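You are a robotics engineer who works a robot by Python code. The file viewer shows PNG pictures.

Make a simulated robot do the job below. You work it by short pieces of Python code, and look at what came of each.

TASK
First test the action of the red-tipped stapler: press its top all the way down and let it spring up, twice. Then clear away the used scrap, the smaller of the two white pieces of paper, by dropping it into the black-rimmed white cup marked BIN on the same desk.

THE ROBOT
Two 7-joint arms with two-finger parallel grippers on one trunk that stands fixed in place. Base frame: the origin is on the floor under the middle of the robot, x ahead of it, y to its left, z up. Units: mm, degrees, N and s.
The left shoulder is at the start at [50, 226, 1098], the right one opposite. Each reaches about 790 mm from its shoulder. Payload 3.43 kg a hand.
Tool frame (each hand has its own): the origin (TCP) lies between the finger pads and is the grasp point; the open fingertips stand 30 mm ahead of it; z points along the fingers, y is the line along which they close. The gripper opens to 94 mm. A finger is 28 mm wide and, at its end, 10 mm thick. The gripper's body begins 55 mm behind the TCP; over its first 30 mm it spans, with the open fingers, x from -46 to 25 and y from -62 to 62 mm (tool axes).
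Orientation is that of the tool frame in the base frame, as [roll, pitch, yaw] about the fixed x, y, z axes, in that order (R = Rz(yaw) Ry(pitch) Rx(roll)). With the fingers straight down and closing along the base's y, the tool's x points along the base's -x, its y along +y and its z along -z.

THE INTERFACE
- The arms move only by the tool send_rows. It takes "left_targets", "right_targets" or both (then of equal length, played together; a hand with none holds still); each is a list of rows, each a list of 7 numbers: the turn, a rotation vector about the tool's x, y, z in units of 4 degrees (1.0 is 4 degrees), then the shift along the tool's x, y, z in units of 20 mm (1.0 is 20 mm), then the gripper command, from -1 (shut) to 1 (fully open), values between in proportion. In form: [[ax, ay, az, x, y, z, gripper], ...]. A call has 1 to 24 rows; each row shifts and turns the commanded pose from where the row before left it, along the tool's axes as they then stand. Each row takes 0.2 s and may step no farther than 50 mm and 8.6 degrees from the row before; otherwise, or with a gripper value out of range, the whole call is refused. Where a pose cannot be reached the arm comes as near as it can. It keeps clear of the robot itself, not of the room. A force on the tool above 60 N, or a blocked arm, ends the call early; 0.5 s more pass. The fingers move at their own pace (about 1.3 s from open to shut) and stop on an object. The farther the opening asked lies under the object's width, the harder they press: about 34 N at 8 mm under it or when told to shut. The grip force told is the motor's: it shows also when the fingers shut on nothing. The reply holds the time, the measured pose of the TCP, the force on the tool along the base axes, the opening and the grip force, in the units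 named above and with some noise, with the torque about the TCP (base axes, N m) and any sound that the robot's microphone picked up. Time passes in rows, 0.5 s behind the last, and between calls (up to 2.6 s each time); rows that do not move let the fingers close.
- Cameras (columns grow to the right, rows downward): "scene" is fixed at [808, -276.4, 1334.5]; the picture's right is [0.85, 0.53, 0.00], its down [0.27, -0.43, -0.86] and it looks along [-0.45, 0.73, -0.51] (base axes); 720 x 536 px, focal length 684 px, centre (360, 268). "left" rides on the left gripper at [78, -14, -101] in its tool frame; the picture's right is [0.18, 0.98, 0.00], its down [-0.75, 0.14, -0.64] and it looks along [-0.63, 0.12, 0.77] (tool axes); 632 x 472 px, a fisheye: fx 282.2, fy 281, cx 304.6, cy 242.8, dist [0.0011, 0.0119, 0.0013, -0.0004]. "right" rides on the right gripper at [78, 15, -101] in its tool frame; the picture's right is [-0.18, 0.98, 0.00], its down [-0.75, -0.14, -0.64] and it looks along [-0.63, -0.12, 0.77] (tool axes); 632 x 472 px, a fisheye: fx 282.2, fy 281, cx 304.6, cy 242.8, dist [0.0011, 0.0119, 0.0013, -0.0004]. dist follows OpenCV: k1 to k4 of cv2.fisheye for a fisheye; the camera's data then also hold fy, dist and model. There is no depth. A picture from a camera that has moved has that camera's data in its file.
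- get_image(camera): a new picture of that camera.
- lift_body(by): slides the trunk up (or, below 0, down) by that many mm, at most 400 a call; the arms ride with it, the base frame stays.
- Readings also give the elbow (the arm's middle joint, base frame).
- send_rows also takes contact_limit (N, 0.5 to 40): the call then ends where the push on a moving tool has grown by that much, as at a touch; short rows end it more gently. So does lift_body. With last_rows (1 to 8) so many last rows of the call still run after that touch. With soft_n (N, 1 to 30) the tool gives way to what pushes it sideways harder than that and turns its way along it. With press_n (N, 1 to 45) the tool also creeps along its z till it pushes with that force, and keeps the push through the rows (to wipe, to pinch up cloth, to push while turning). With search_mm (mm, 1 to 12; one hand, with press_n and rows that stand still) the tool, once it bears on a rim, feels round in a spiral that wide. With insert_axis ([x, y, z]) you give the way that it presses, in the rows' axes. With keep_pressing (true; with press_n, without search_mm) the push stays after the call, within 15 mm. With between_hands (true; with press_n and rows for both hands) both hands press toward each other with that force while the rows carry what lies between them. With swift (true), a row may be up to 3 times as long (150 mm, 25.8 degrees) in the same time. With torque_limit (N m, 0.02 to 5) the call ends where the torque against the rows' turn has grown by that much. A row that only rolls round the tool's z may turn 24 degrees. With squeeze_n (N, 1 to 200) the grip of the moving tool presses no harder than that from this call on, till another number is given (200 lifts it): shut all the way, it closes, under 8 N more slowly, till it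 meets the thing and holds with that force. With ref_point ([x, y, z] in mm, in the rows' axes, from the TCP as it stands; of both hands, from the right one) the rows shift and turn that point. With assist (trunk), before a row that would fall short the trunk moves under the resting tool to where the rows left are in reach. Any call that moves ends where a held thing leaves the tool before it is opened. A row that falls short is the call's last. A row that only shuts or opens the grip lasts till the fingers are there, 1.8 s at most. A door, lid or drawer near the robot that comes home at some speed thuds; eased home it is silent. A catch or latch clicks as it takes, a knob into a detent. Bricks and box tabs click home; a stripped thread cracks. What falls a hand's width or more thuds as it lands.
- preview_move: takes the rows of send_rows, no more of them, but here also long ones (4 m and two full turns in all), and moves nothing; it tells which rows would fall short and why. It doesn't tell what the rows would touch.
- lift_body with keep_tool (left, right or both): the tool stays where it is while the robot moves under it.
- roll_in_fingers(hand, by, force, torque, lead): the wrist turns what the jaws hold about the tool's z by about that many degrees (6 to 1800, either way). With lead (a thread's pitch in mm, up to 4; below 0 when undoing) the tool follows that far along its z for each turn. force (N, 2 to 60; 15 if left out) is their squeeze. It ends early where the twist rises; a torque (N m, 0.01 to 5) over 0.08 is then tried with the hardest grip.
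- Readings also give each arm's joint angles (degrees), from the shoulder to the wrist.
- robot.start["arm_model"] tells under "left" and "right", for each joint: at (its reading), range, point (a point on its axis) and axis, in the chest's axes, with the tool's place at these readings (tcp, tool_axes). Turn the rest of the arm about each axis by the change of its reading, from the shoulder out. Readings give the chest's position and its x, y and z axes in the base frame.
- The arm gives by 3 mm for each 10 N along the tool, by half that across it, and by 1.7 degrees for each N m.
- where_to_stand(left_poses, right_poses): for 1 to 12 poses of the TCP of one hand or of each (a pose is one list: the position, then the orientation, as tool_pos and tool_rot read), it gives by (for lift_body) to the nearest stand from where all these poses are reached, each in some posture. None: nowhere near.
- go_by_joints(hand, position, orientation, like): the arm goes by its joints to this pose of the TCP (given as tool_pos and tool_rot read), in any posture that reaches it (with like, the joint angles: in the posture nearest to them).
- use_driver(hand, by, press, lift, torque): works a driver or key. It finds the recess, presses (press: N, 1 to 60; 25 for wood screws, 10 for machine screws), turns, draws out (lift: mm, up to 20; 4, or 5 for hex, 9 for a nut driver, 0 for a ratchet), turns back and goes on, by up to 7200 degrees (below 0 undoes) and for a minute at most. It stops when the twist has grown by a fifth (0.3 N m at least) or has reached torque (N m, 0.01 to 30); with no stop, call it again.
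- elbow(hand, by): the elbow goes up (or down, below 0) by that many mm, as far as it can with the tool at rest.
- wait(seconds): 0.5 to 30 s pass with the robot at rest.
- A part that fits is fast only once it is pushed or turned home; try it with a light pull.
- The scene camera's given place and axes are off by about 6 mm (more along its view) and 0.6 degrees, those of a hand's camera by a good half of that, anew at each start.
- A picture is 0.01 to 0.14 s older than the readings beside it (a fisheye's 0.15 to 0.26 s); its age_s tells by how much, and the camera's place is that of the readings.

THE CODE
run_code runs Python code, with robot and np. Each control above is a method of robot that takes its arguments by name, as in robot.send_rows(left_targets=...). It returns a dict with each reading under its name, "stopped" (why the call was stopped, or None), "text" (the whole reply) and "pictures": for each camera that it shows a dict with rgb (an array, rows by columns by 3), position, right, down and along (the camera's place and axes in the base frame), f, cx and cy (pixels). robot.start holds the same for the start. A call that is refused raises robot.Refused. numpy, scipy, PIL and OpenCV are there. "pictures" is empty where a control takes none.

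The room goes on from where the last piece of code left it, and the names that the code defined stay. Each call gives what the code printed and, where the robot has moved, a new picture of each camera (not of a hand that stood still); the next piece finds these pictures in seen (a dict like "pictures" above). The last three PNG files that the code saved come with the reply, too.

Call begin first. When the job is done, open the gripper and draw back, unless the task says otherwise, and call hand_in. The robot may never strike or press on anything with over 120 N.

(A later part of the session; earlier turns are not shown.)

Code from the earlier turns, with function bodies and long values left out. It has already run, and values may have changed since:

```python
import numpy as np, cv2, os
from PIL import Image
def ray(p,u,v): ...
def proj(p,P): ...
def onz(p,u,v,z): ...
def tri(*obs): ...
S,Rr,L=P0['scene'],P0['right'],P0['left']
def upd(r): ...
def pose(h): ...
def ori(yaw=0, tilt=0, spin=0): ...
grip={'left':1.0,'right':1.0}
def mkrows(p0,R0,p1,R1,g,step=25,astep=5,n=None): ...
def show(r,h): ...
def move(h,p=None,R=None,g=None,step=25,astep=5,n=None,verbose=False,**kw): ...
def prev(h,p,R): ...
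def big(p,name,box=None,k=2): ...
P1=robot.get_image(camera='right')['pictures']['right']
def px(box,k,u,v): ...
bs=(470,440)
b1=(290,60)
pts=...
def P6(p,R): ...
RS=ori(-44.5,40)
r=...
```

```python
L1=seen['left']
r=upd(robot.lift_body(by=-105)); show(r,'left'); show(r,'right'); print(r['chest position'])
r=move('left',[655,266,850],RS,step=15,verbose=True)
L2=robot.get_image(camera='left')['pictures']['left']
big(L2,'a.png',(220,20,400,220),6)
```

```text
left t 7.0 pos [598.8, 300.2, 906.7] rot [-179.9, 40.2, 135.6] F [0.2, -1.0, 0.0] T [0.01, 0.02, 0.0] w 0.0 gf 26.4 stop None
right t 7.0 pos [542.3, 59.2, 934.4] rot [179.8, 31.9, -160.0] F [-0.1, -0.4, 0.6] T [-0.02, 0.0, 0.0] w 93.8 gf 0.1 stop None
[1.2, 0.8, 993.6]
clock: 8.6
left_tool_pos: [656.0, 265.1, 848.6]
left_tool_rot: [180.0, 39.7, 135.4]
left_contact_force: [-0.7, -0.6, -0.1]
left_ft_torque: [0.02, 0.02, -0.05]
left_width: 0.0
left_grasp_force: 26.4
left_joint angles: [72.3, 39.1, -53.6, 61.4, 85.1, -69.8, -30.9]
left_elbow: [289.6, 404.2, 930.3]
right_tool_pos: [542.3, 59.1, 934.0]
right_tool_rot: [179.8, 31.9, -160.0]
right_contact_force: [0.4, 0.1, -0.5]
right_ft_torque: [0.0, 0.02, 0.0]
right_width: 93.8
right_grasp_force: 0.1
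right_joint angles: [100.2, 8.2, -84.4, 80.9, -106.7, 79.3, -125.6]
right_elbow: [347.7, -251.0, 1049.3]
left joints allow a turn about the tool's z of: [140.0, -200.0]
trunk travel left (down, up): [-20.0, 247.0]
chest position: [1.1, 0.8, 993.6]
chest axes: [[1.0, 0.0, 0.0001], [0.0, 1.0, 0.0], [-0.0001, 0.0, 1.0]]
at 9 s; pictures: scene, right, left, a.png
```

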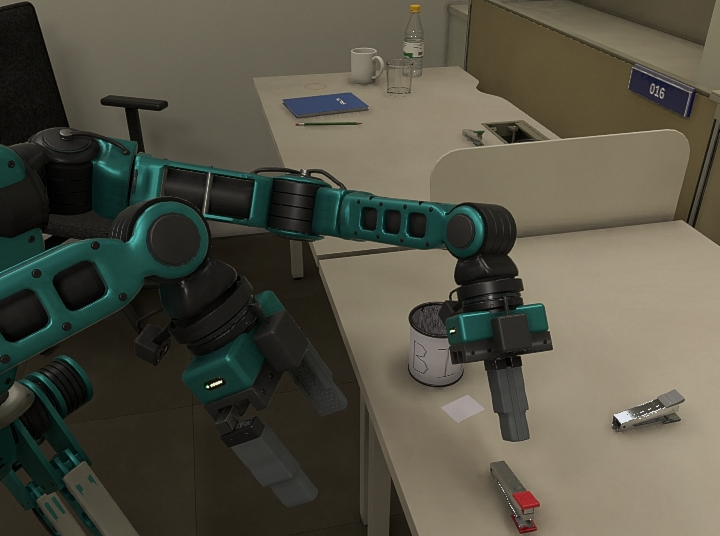

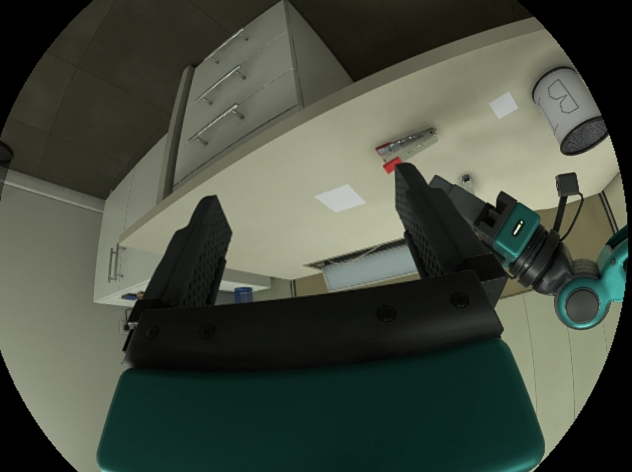

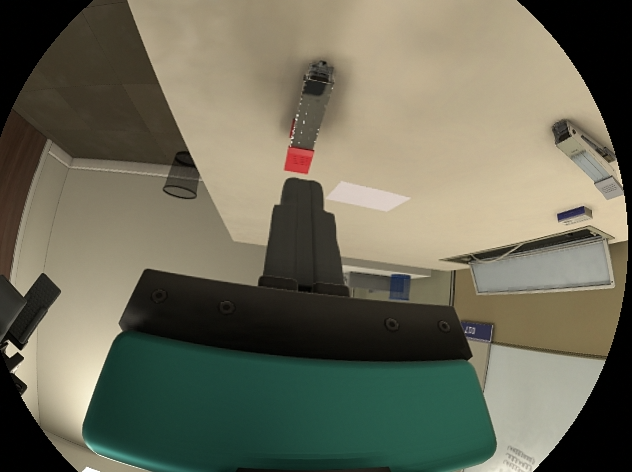

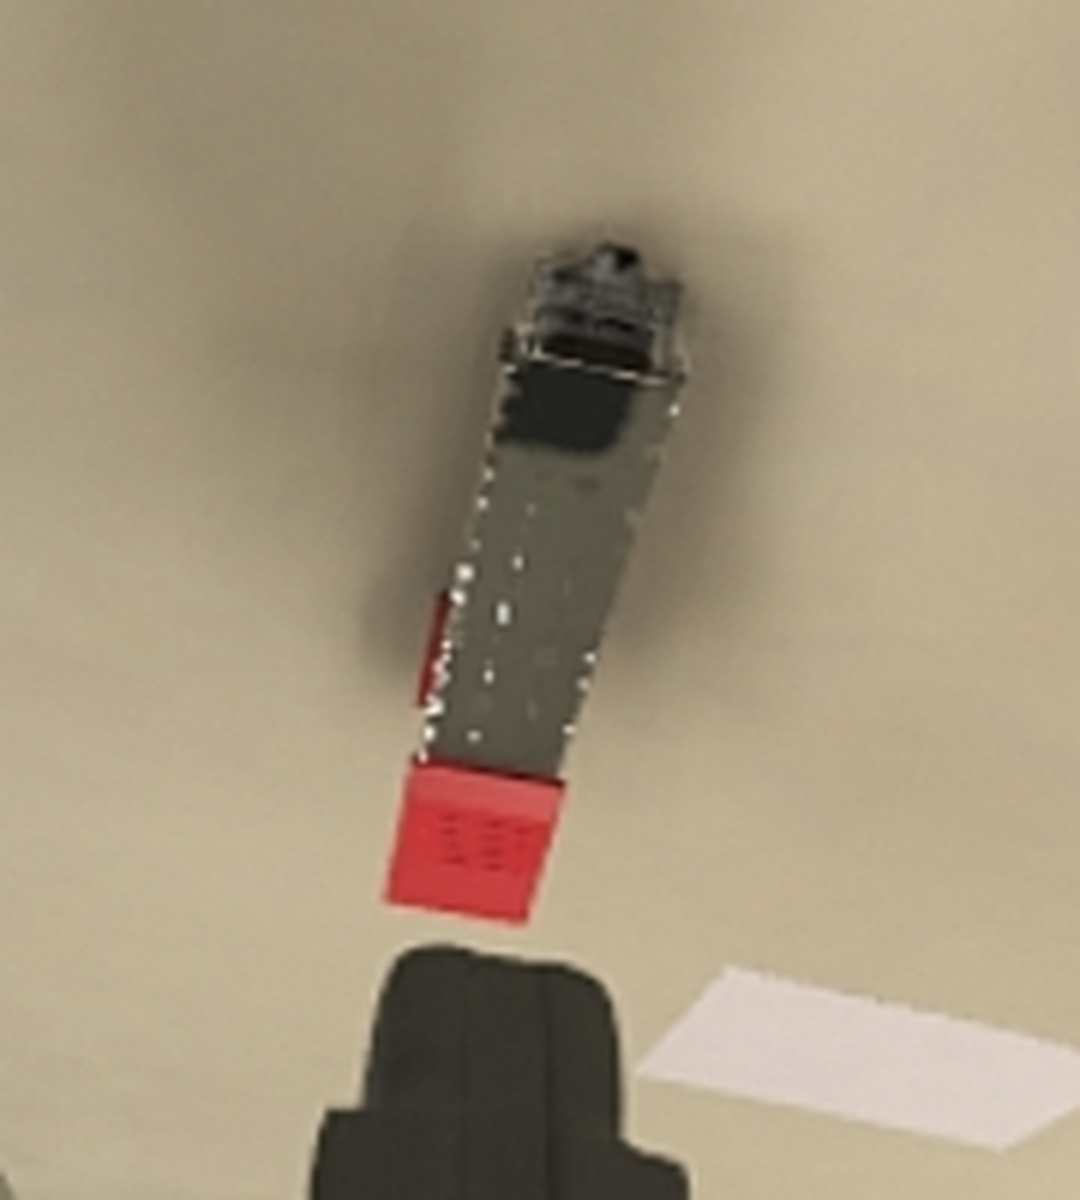

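```python
b2=(220,20)
c={'pad rear-left':((425,545),(718,352),(411,764)),'pad rear-right':((590,510),(755,402),(565,785)),'pad front-right':((698,635),(657,478),(526,925)),'pad front-left':((530,668),(615,415),(384,902))}
C=[]
for k,(a,b,d) in c.items():
    X,e=tri((S,*px(bs,10,*a)),(P1,*px(b1,8,*b)),(L2,*px(b2,6,*d))); C.append(X)
    print(k,X,np.array(e),'L2 only',onz(L2,*px(b2,6,*d),X[2]))
print(np.mean(C,0))
p,R=pose('left')
print('tip proj',[proj(L2,p+R.apply(v)) for v in ([14,0,30],[14,10,30],[14,-10,30],[0,0,30])], px(b2,6,500,958))
print('L1/L2',tri((L1,321.5,72),(L2,*px(b2,6,472,845))))
prev('right',[605,85,850],ori(40,55))
```

```text
pad rear-left [682.4 222.5 778.2] [2.7 3.1 1.2] L2 only [681.9 221.3 778.2]
pad rear-right [694.7 235.9 777.7] [2.6 3.1 1.5] L2 only [694.4 234.3 777.7]
pad front-right [711.2 219.3 785.8] [2.7 3.3 1.4] L2 only [710.9 217.8 785.8]
pad front-left [698.1 206.2 785.1] [2.2 2.4 1.4] L2 only [699.  203.9 785.1]
[696.6 221.  781.7]
tip proj [array([309.7, 175.8]), array([328.6, 179.1]), array([290.5, 172.7]), array([304.7, 198.5])] (302.8333333333333, 179.16666666666666)
L1/L2 (array([700.2, 216.3, 779. ]), [0.014939942695245935, 0.014939942695396639])
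every row is in reach
at 9 s; pictures: scene
```

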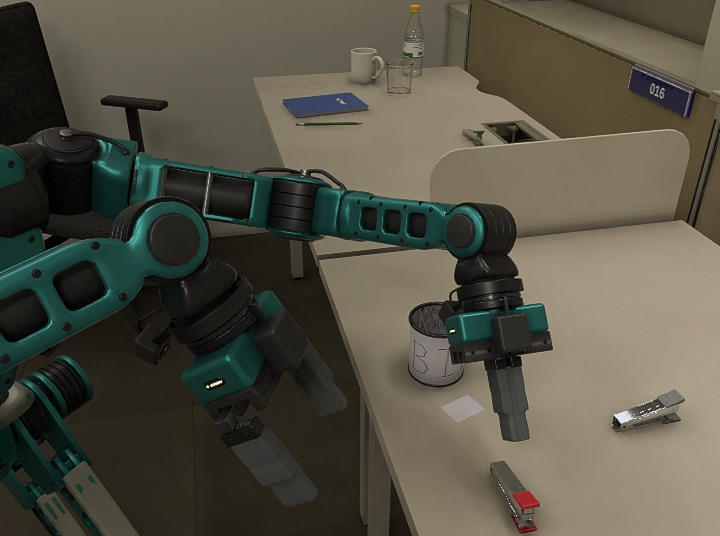

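```python
r=move('right',[600,80,850],ori(40,55),g=-1,step=15,astep=4)
PAD=np.array([698.5,222.3,780.])
EDGE=np.array([13,0,29.])
r=move('left',PAD+[0,0,16]-RS.apply(EDGE),RS,step=10,contact_limit=5,verbose=True)
def pics():
    return {c:robot.get_image(camera=c)['pictures'][c] for c in ('scene','left','right')}
def around(p,X,name,hw=60,hh=50,k=8):
    u,v=proj(p,X); box=(int(u-hw),int(v-hh),int(u+hw),int(v+hh)); big(p,name,box,k); return box
Q=pics()
print(around(Q['scene'],PAD,'a.png',50,50,9),around(Q['left'],PAD,'b.png',70,70,7),around(Q['right'],PAD,'c.png',60,45,9))
```

```text
right t 10.6 pos [600.3, 79.0, 851.7] rot [-179.6, 55.0, -140.0] F [0.0, 0.8, 0.8] T [0.02, -0.02, 0.02] w 0.1 gf 23.9 stop None
clock: 13.3
left_tool_pos: [689.8, 229.9, 828.0]
left_tool_rot: [-179.8, 40.1, 135.6]
left_contact_force: [0.4, -0.5, 0.3]
left_ft_torque: [0.01, 0.01, 0.0]
left_width: 0.0
left_grasp_force: 26.7
left_joint angles: [74.1, 29.4, -54.4, 48.7, 83.1, -66.6, -34.9]
left_elbow: [315.9, 359.1, 929.7]
right_tool_pos: [600.0, 77.7, 853.1]
right_tool_rot: [-179.7, 55.1, -140.1]
right_contact_force: [-0.4, -0.4, -0.3]
right_ft_torque: [0.0, 0.04, 0.01]
right_width: 0.1
right_grasp_force: 23.5
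right_joint angles: [85.3, 14.7, -89.5, 81.8, -128.8, 42.3, -136.7]
right_elbow: [348.2, -280.8, 965.8]
left joints allow a turn about the tool's z of: [130.0, -210.0]
trunk travel left (down, up): [-20.0, 247.0]
chest position: [1.2, 0.8, 993.6]
chest axes: [[1.0, 0.0, 0.0], [0.0, 1.0, 0.0], [0.0, 0.0, 1.0]]
(477, 446, 577, 546) (241, 84, 381, 224) (296, 105, 416, 195)
at 13 s; pictures: scene, right, left, a.png, b.png, c.png
```

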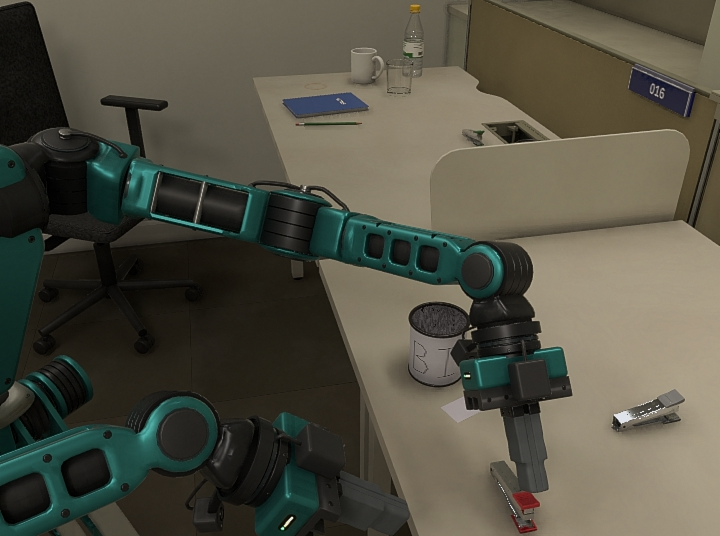

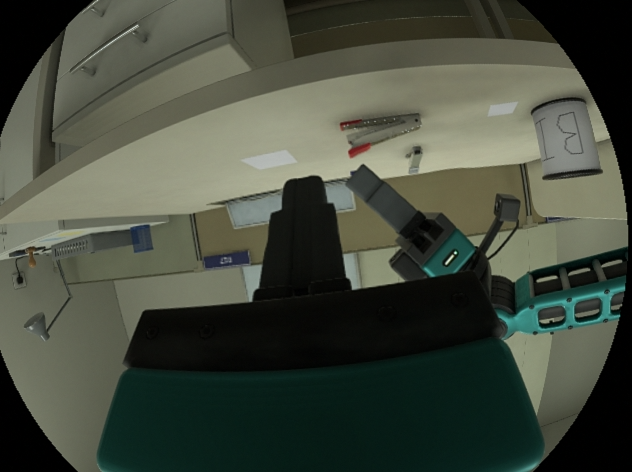

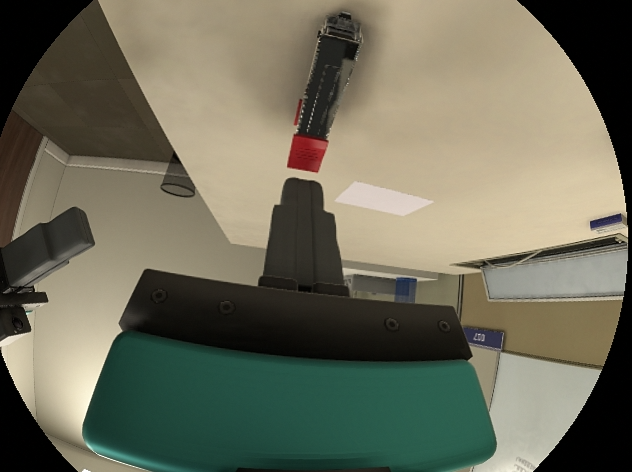

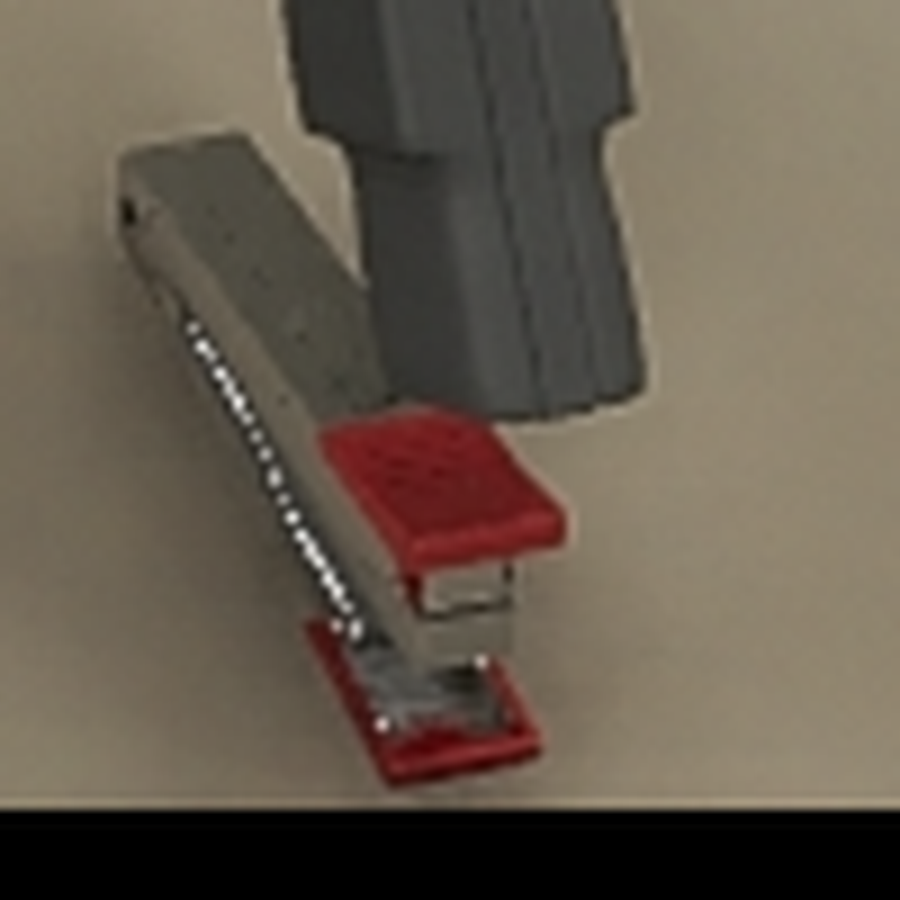

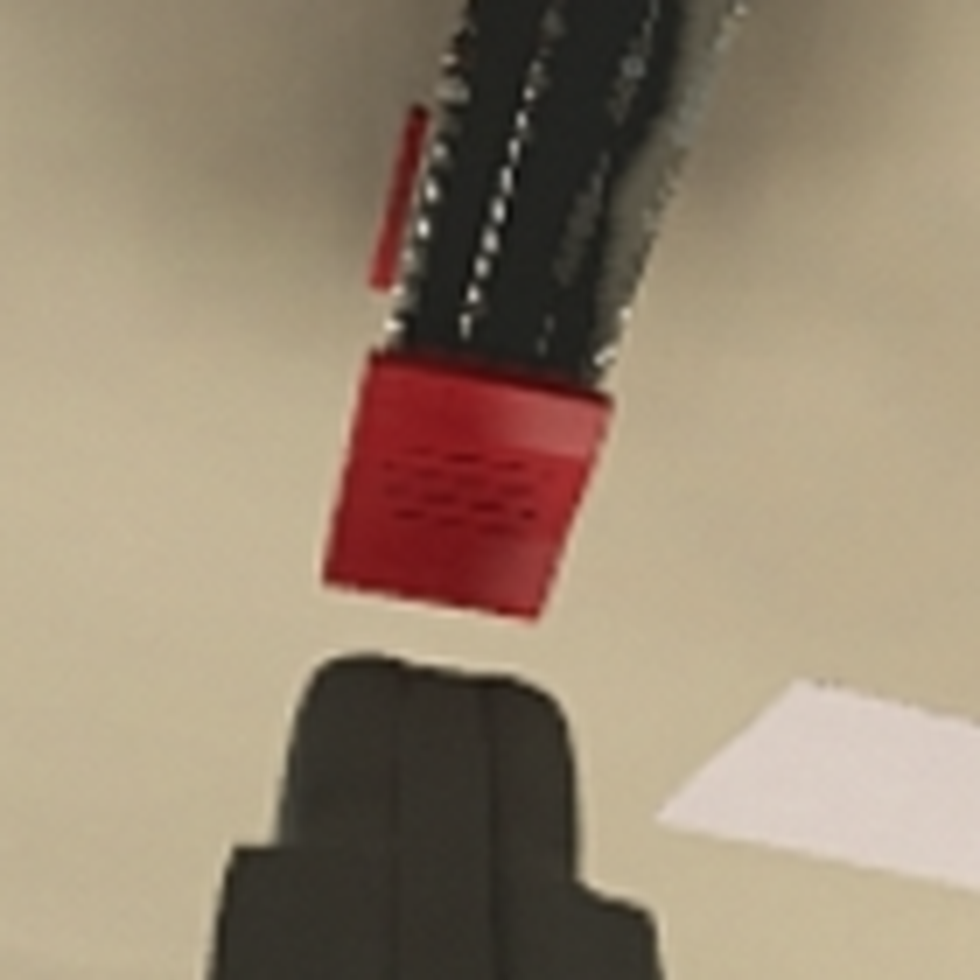

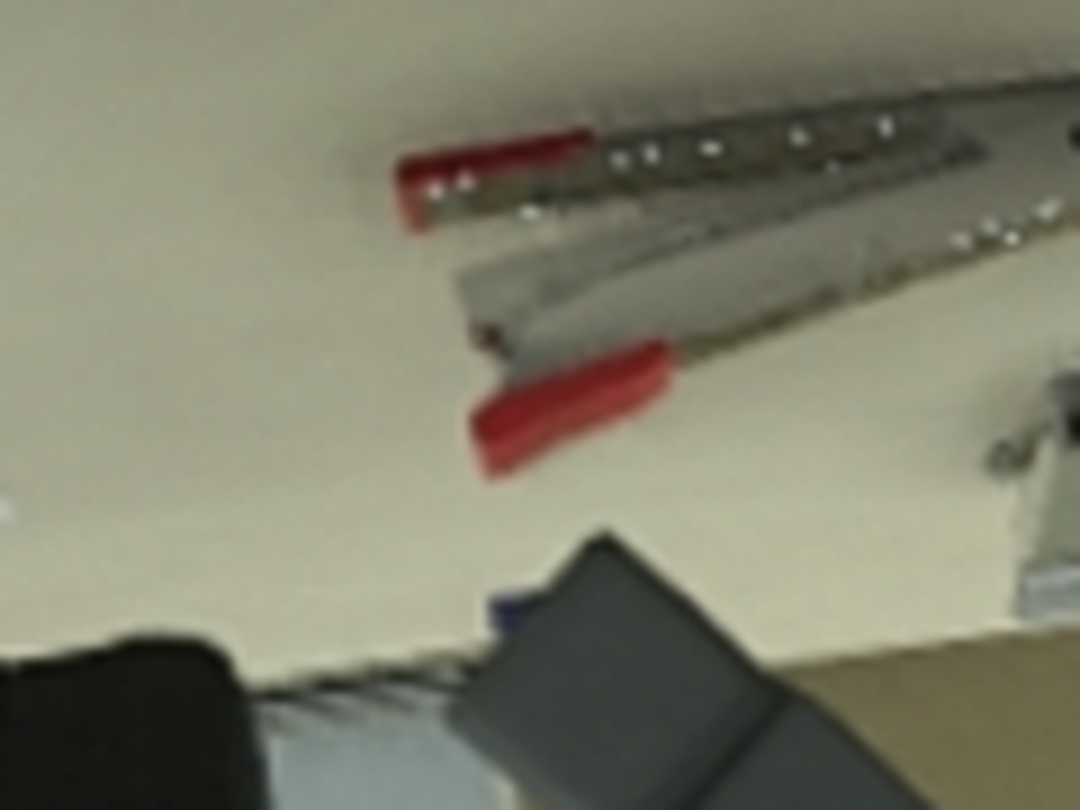

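```python
H=np.array([np.cos(np.radians(-44.5)),np.sin(np.radians(-44.5)),0])
p,R=pose('left')
r=move('left',p+H*1.5+[0,0,-20],RS,step=2,contact_limit=2.5,verbose=True)
def views():
    global Q
    Q=pics()
    big(Q['scene'],'a.png',(477,446,577,536),8)
    around(Q['left'],PAD,'b.png',80,90,5)
    Image.fromarray(Q['right']['rgb']).crop((320,95,440,195)).rotate(180).resize((1080,900),Image.LANCZOS).save('c.png')
views()
```

```text
clock: 16.0
left_tool_pos: [691.9, 229.7, 813.0]
left_tool_rot: [-179.8, 40.1, 135.6]
left_contact_force: [0.2, 0.8, 2.0]
left_ft_torque: [-0.02, 0.0, 0.03]
left_width: 0.0
left_grasp_force: 26.8
left_joint angles: [72.9, 28.5, -54.1, 47.0, 82.9, -65.3, -36.4]
left_elbow: [315.5, 357.5, 925.1]
right_tool_pos: [599.9, 77.6, 853.2]
right_tool_rot: [-179.7, 55.1, -140.1]
right_contact_force: [0.2, -0.2, -0.2]
right_ft_torque: [0.0, 0.01, 0.0]
right_width: 0.1
right_grasp_force: 23.4
right_joint angles: [85.2, 14.7, -89.5, 81.8, -128.8, 42.2, -136.7]
right_elbow: [348.2, -280.8, 965.8]
left joints allow a turn about the tool's z of: [130.0, -210.0]
trunk travel left (down, up): [-21.0, 245.0]
chest position: [1.0, 0.8, 993.6]
chest axes: [[1.0, 0.0, 0.0003], [0.0, 1.0, 0.0001], [-0.0003, -0.0001, 1.0]]
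stopped in row 11 (left hand): the force on the tool changed by as much as was asked; the commanded pose now lies on the row's line, as far along as the tool got
at 16 s; pictures: scene, left, a.png, b.png, c.png
```

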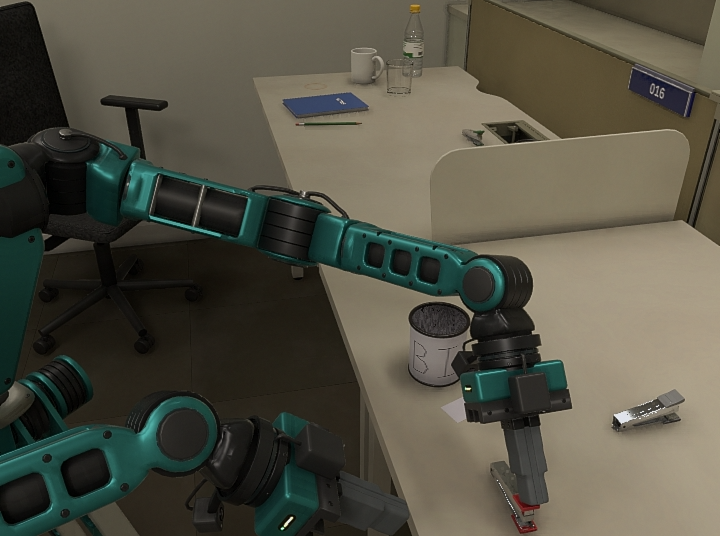

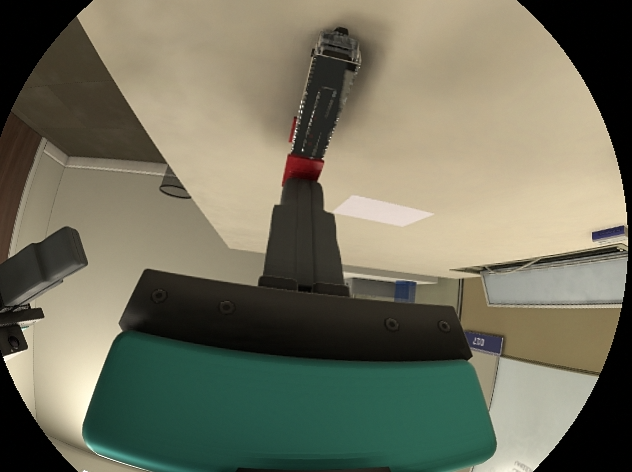

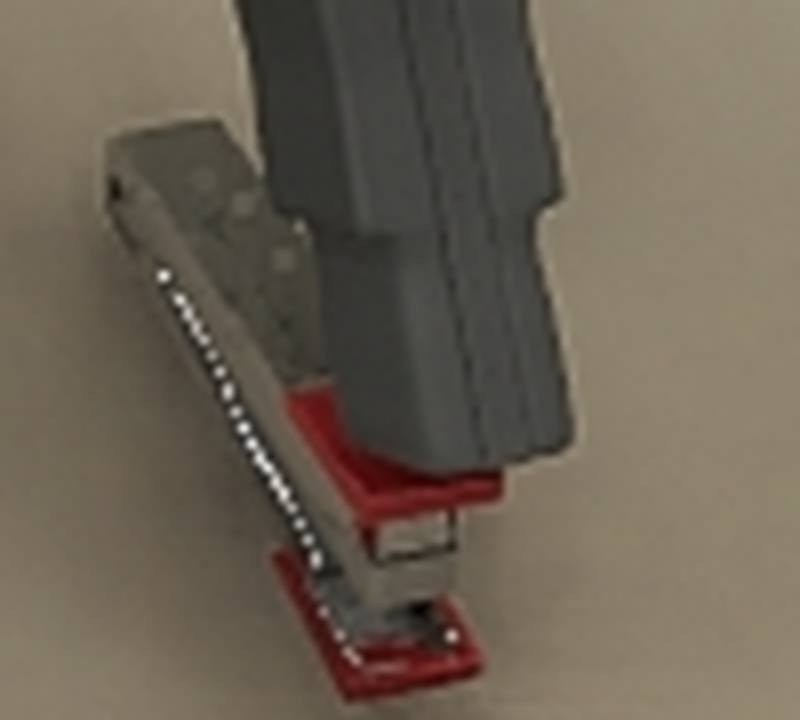

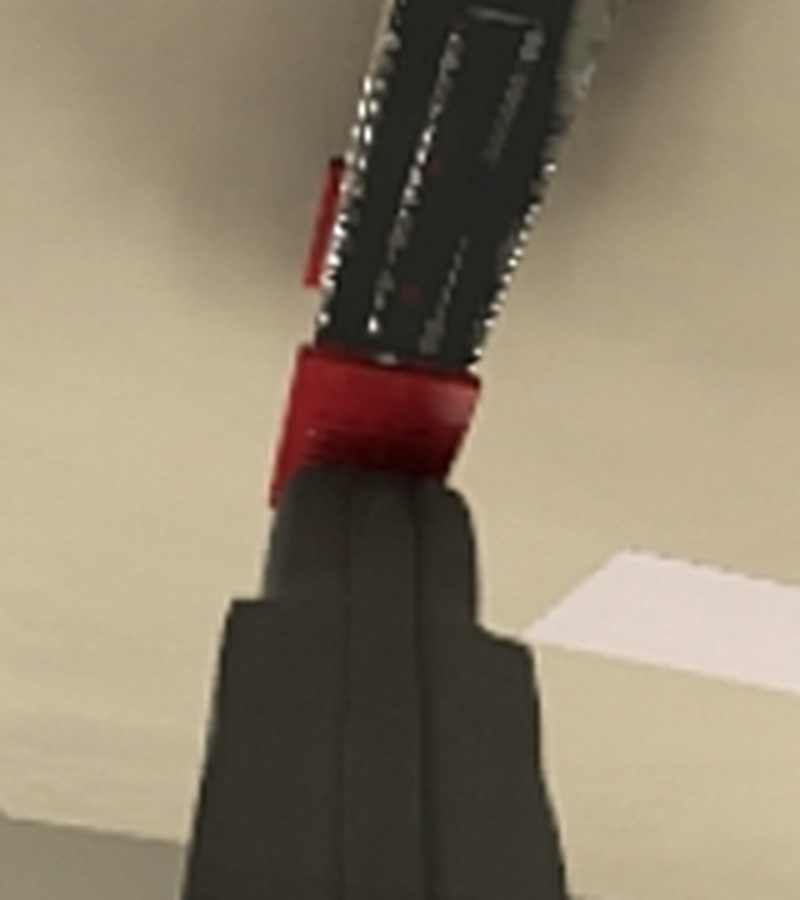

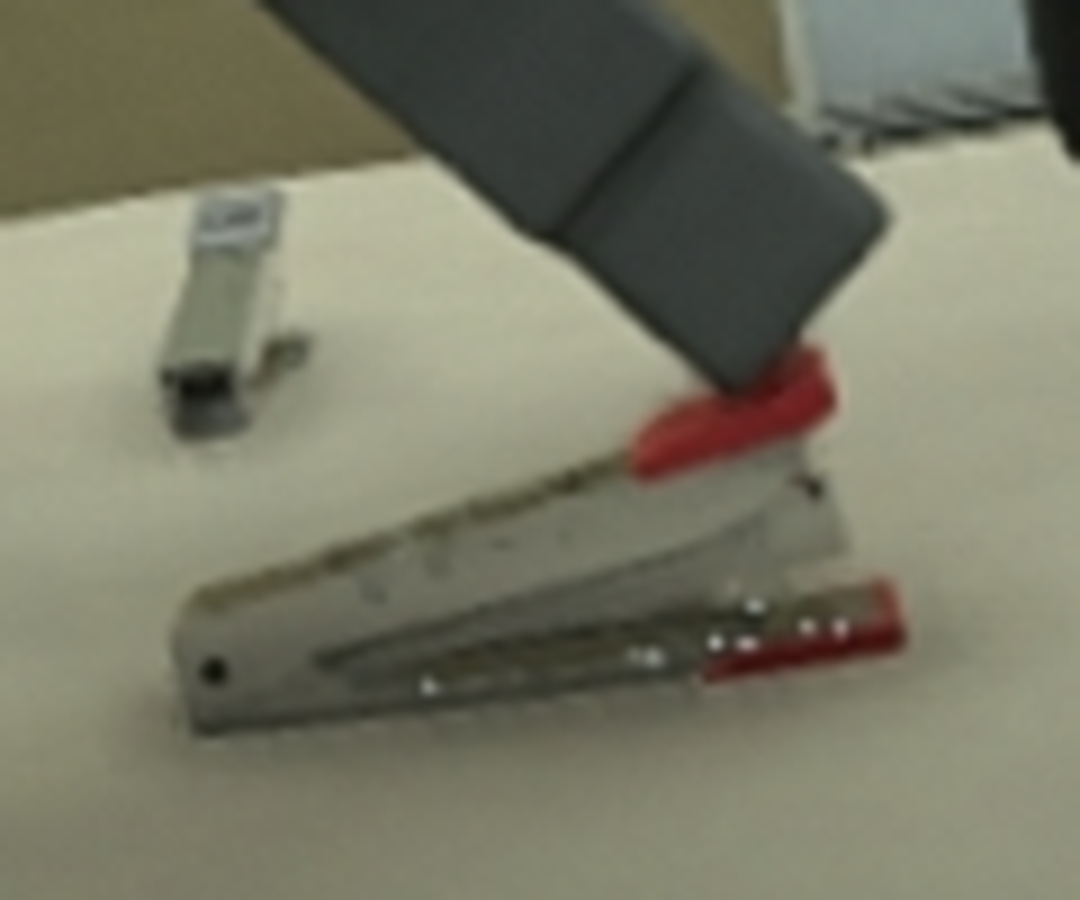

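```python
def rel(h,d,n=1,hold=2,**kw):
    p,R=pose(h); sh=R.inv().apply(np.array(d,float)/n)/20
    rows=[[0,0,0]+[float(x) for x in sh]+[grip[h]]]*n+[[0,0,0,0,0,0,grip[h]]]*hold
    return upd(robot.send_rows(**{h+'_targets':rows},**kw))
def snd(r): return [l for l in r['text'].split('\n') if any(w in l.lower() for w in('sound','hear','click','thud','stop','microphone'))]
tot=np.zeros(3); log=[]
for i in range(12):
    d=H*0.55+[0,0,-2]; r=rel('left',d); tot+=d
    print(round(tot[2],1),r['left_tool_pos'],r['left_contact_force'],r['left_ft_torque'],snd(r))
    if r['left_contact_force'][2]>16 or r['stopped']: break
views()
```

```text
-2.0 [692.5, 228.6, 812.6] [-0.1, 1.0, 2.1] [-0.01, 0.01, 0.01] []
-4.0 [693.2, 227.6, 810.5] [0.7, 0.5, 2.9] [0.0, -0.03, -0.01] []
-6.0 [693.1, 226.6, 810.1] [1.2, 0.1, 3.6] [0.0, -0.03, 0.01] []
-8.0 [694.5, 226.0, 807.0] [0.8, 0.8, 3.4] [-0.04, -0.03, -0.01] []
-10.0 [693.8, 227.0, 805.8] [-0.5, 0.3, 4.3] [-0.02, -0.02, 0.04] []
-12.0 [695.2, 226.4, 804.4] [0.2, 1.1, 6.4] [0.0, 0.0, -0.03] []
-14.0 [694.9, 225.4, 802.9] [-0.9, 0.4, 6.7] [0.0, -0.03, -0.01] []
-16.0 [695.1, 225.4, 801.1] [-1.4, -0.3, 7.0] [-0.05, 0.02, -0.03] []
-18.0 [695.1, 225.2, 800.6] [-1.0, 1.6, 7.0] [-0.05, -0.02, 0.02] []
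-20.0 [695.3, 225.1, 800.5] [-3.0, 1.9, 12.0] [-0.03, -0.01, -0.03] []
-22.0 [695.5, 224.9, 800.4] [-2.3, 1.7, 14.4] [-0.04, 0.03, 0.01] []
-24.0 [696.2, 223.5, 799.7] [-2.3, 2.6, 16.7] [-0.02, -0.02, -0.01] []
at 24 s; pictures: scene, left, a.png, b.png, c.png
```

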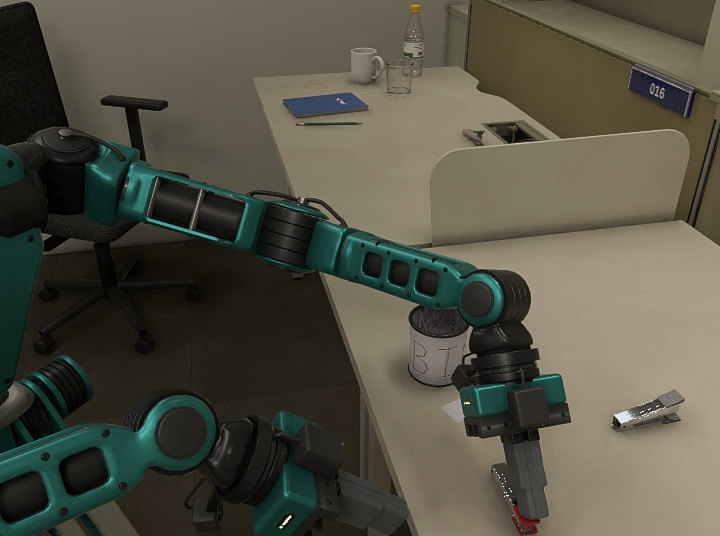

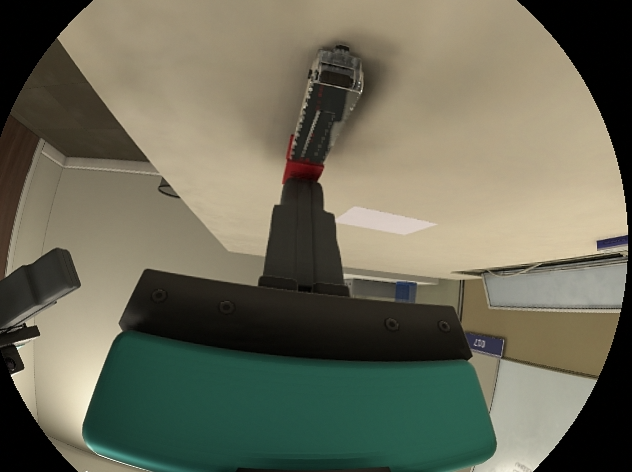

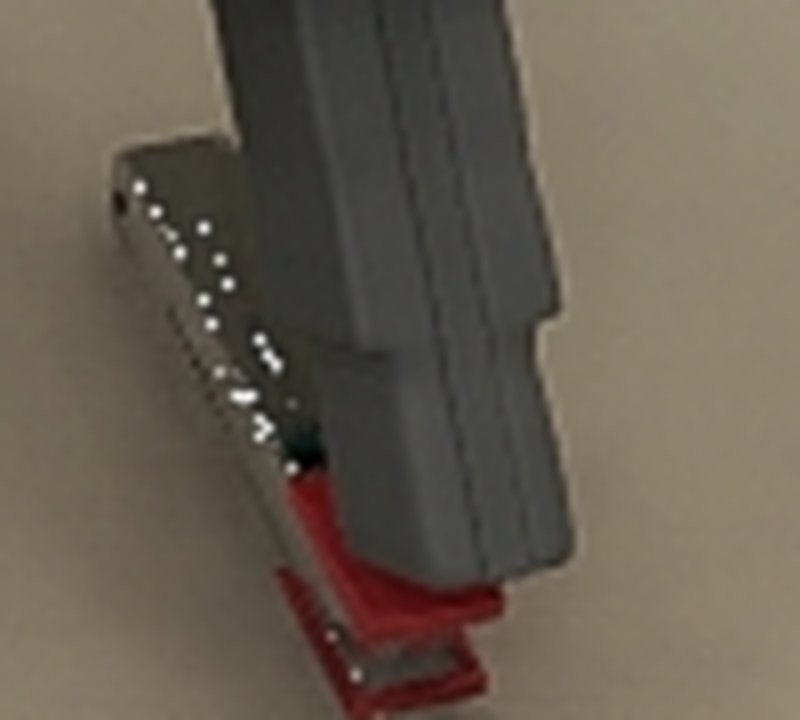

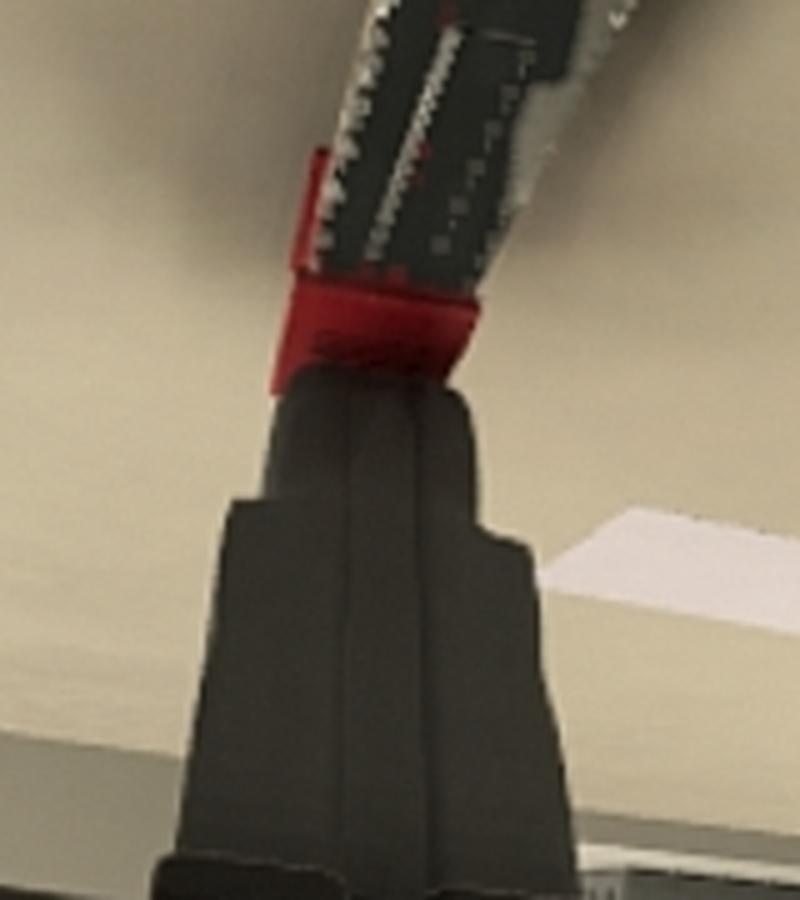

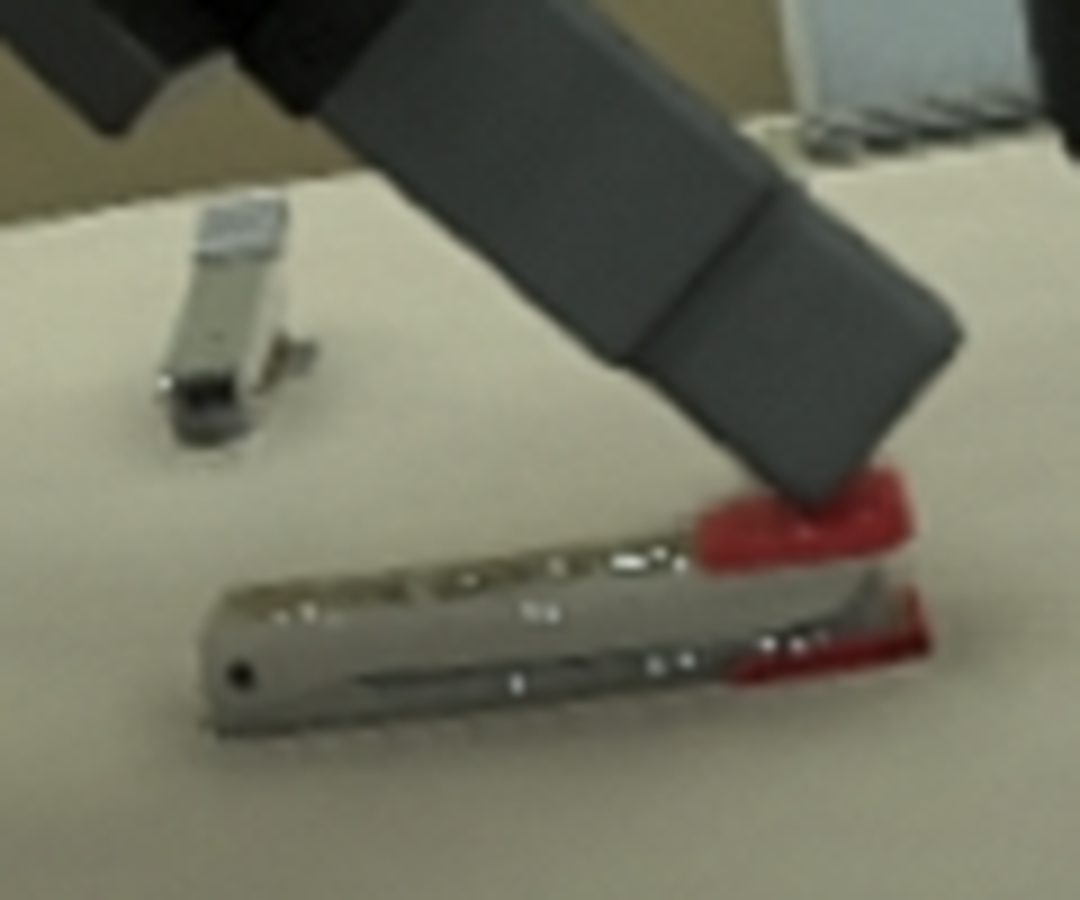

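```python
for i in range(6):
    d=H*0.1+[0,0,-2]; r=rel('left',d); tot+=d
    print(round(tot[2],1),r['left_tool_pos'],r['left_tool_rot'],r['left_contact_force'],r['left_ft_torque'],snd(r))
    if r['left_contact_force'][2]>28 or r['stopped']: break
views()
```

```text
-26.0 [696.4, 223.3, 799.6] [179.6, 40.8, 135.2] [-3.9, 1.3, 18.1] [-0.02, -0.01, -0.03] []
-28.0 [696.7, 223.1, 799.5] [179.5, 40.9, 135.3] [-3.9, 2.1, 20.5] [-0.02, 0.02, 0.0] []
-30.0 [697.1, 224.7, 799.3] [179.4, 41.2, 135.1] [-3.8, 2.6, 22.9] [-0.09, -0.01, 0.0] []
-32.0 [697.3, 224.6, 799.3] [179.3, 41.3, 135.1] [-4.7, 1.9, 26.7] [-0.09, -0.05, -0.02] []
-34.0 [697.6, 224.5, 799.2] [179.3, 41.5, 135.1] [-4.7, 2.3, 27.1] [-0.12, -0.05, 0.02] []
-36.0 [697.5, 224.4, 799.1] [179.1, 41.8, 134.9] [-2.6, 1.9, 29.8] [-0.13, -0.14, 0.02] []
at 29 s; pictures: scene, a.png, b.png, c.png
```

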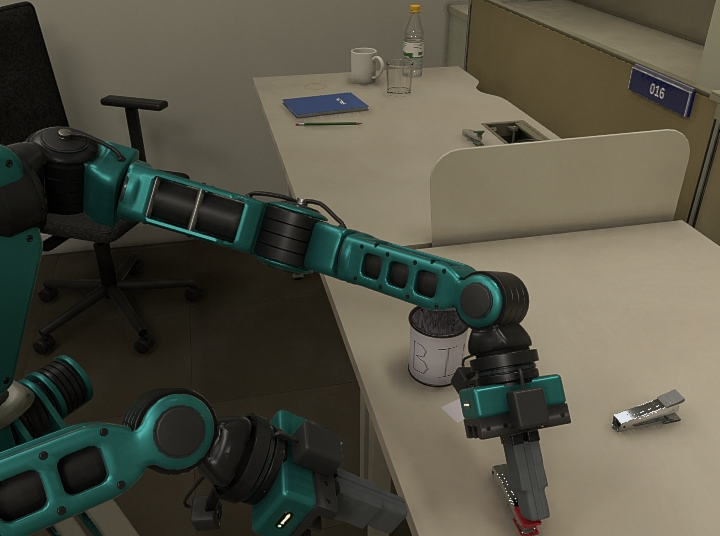

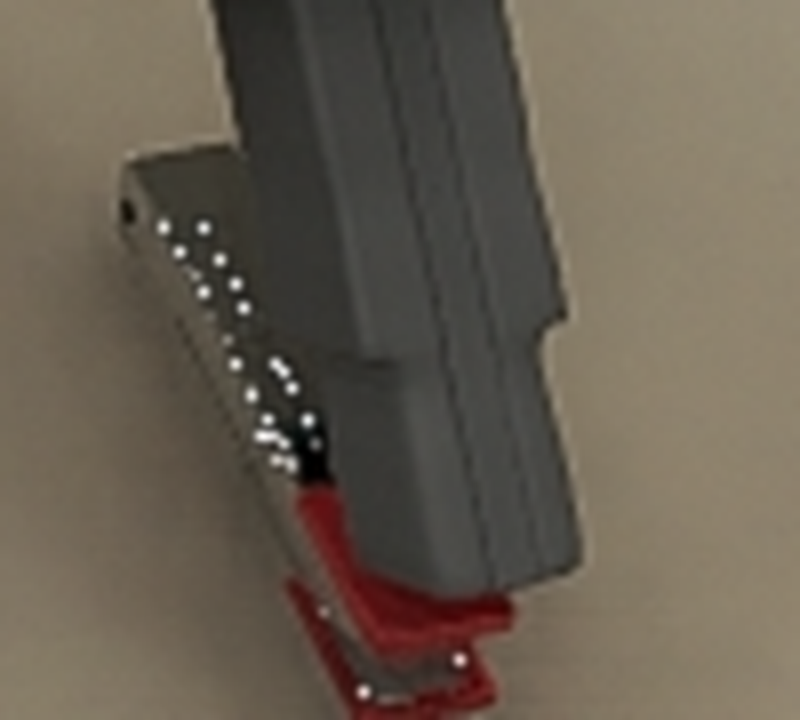

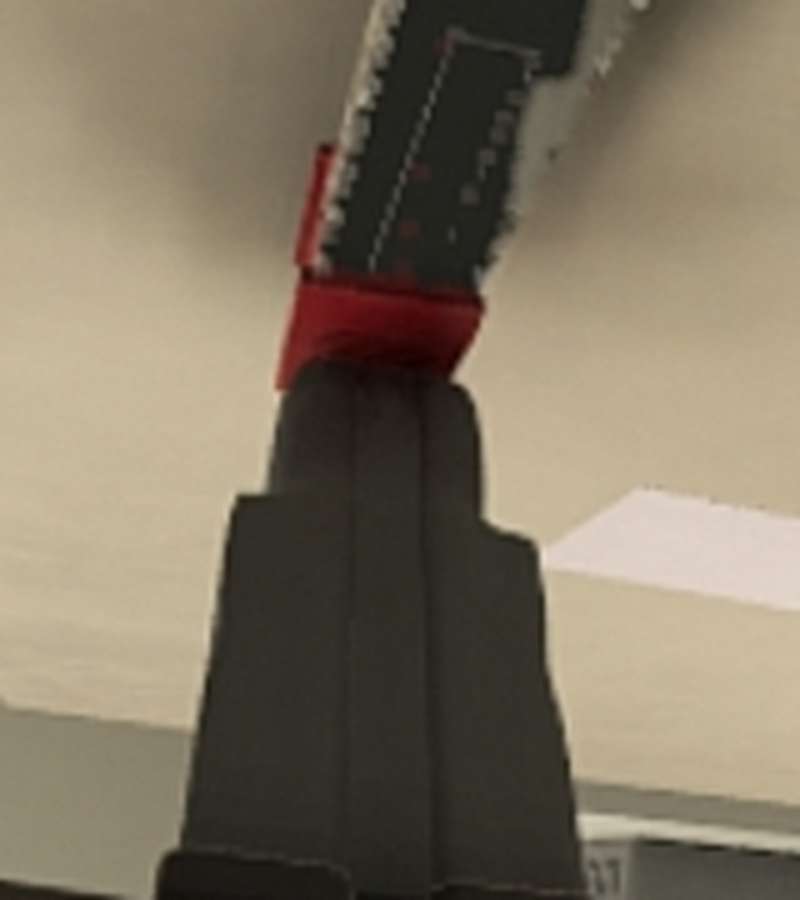

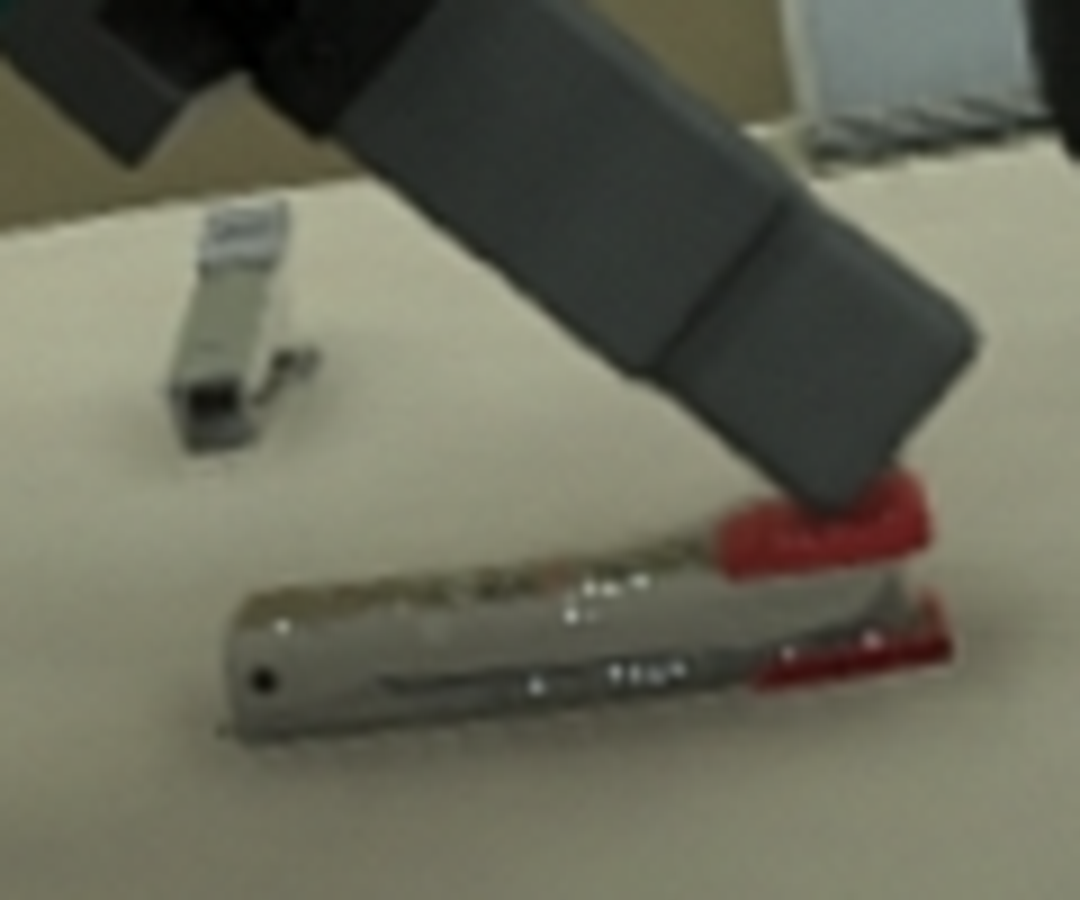

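```python
r=rel('left',-H*1.5+[0,0,18],n=4,hold=0); show(r,'left')
r=rel('left',-H*4.5+[0,0,34],n=5,hold=3); show(r,'left'); print(snd(r))
views()
```

```text
left t 29.7 pos [697.9, 225.4, 800.1] rot [179.6, 40.7, 135.3] F [2.9, -1.1, 8.1] T [-0.1, -0.12, 0.02] w 0.0 gf 26.4 stop None
left t 31.4 pos [692.9, 226.7, 827.6] rot [179.9, 39.9, 135.5] F [0.7, 0.8, 0.0] T [0.01, -0.02, 0.01] w 0.0 gf 27.0 stop None
[]
at 31 s; pictures: scene, left, a.png, b.png, c.png
```

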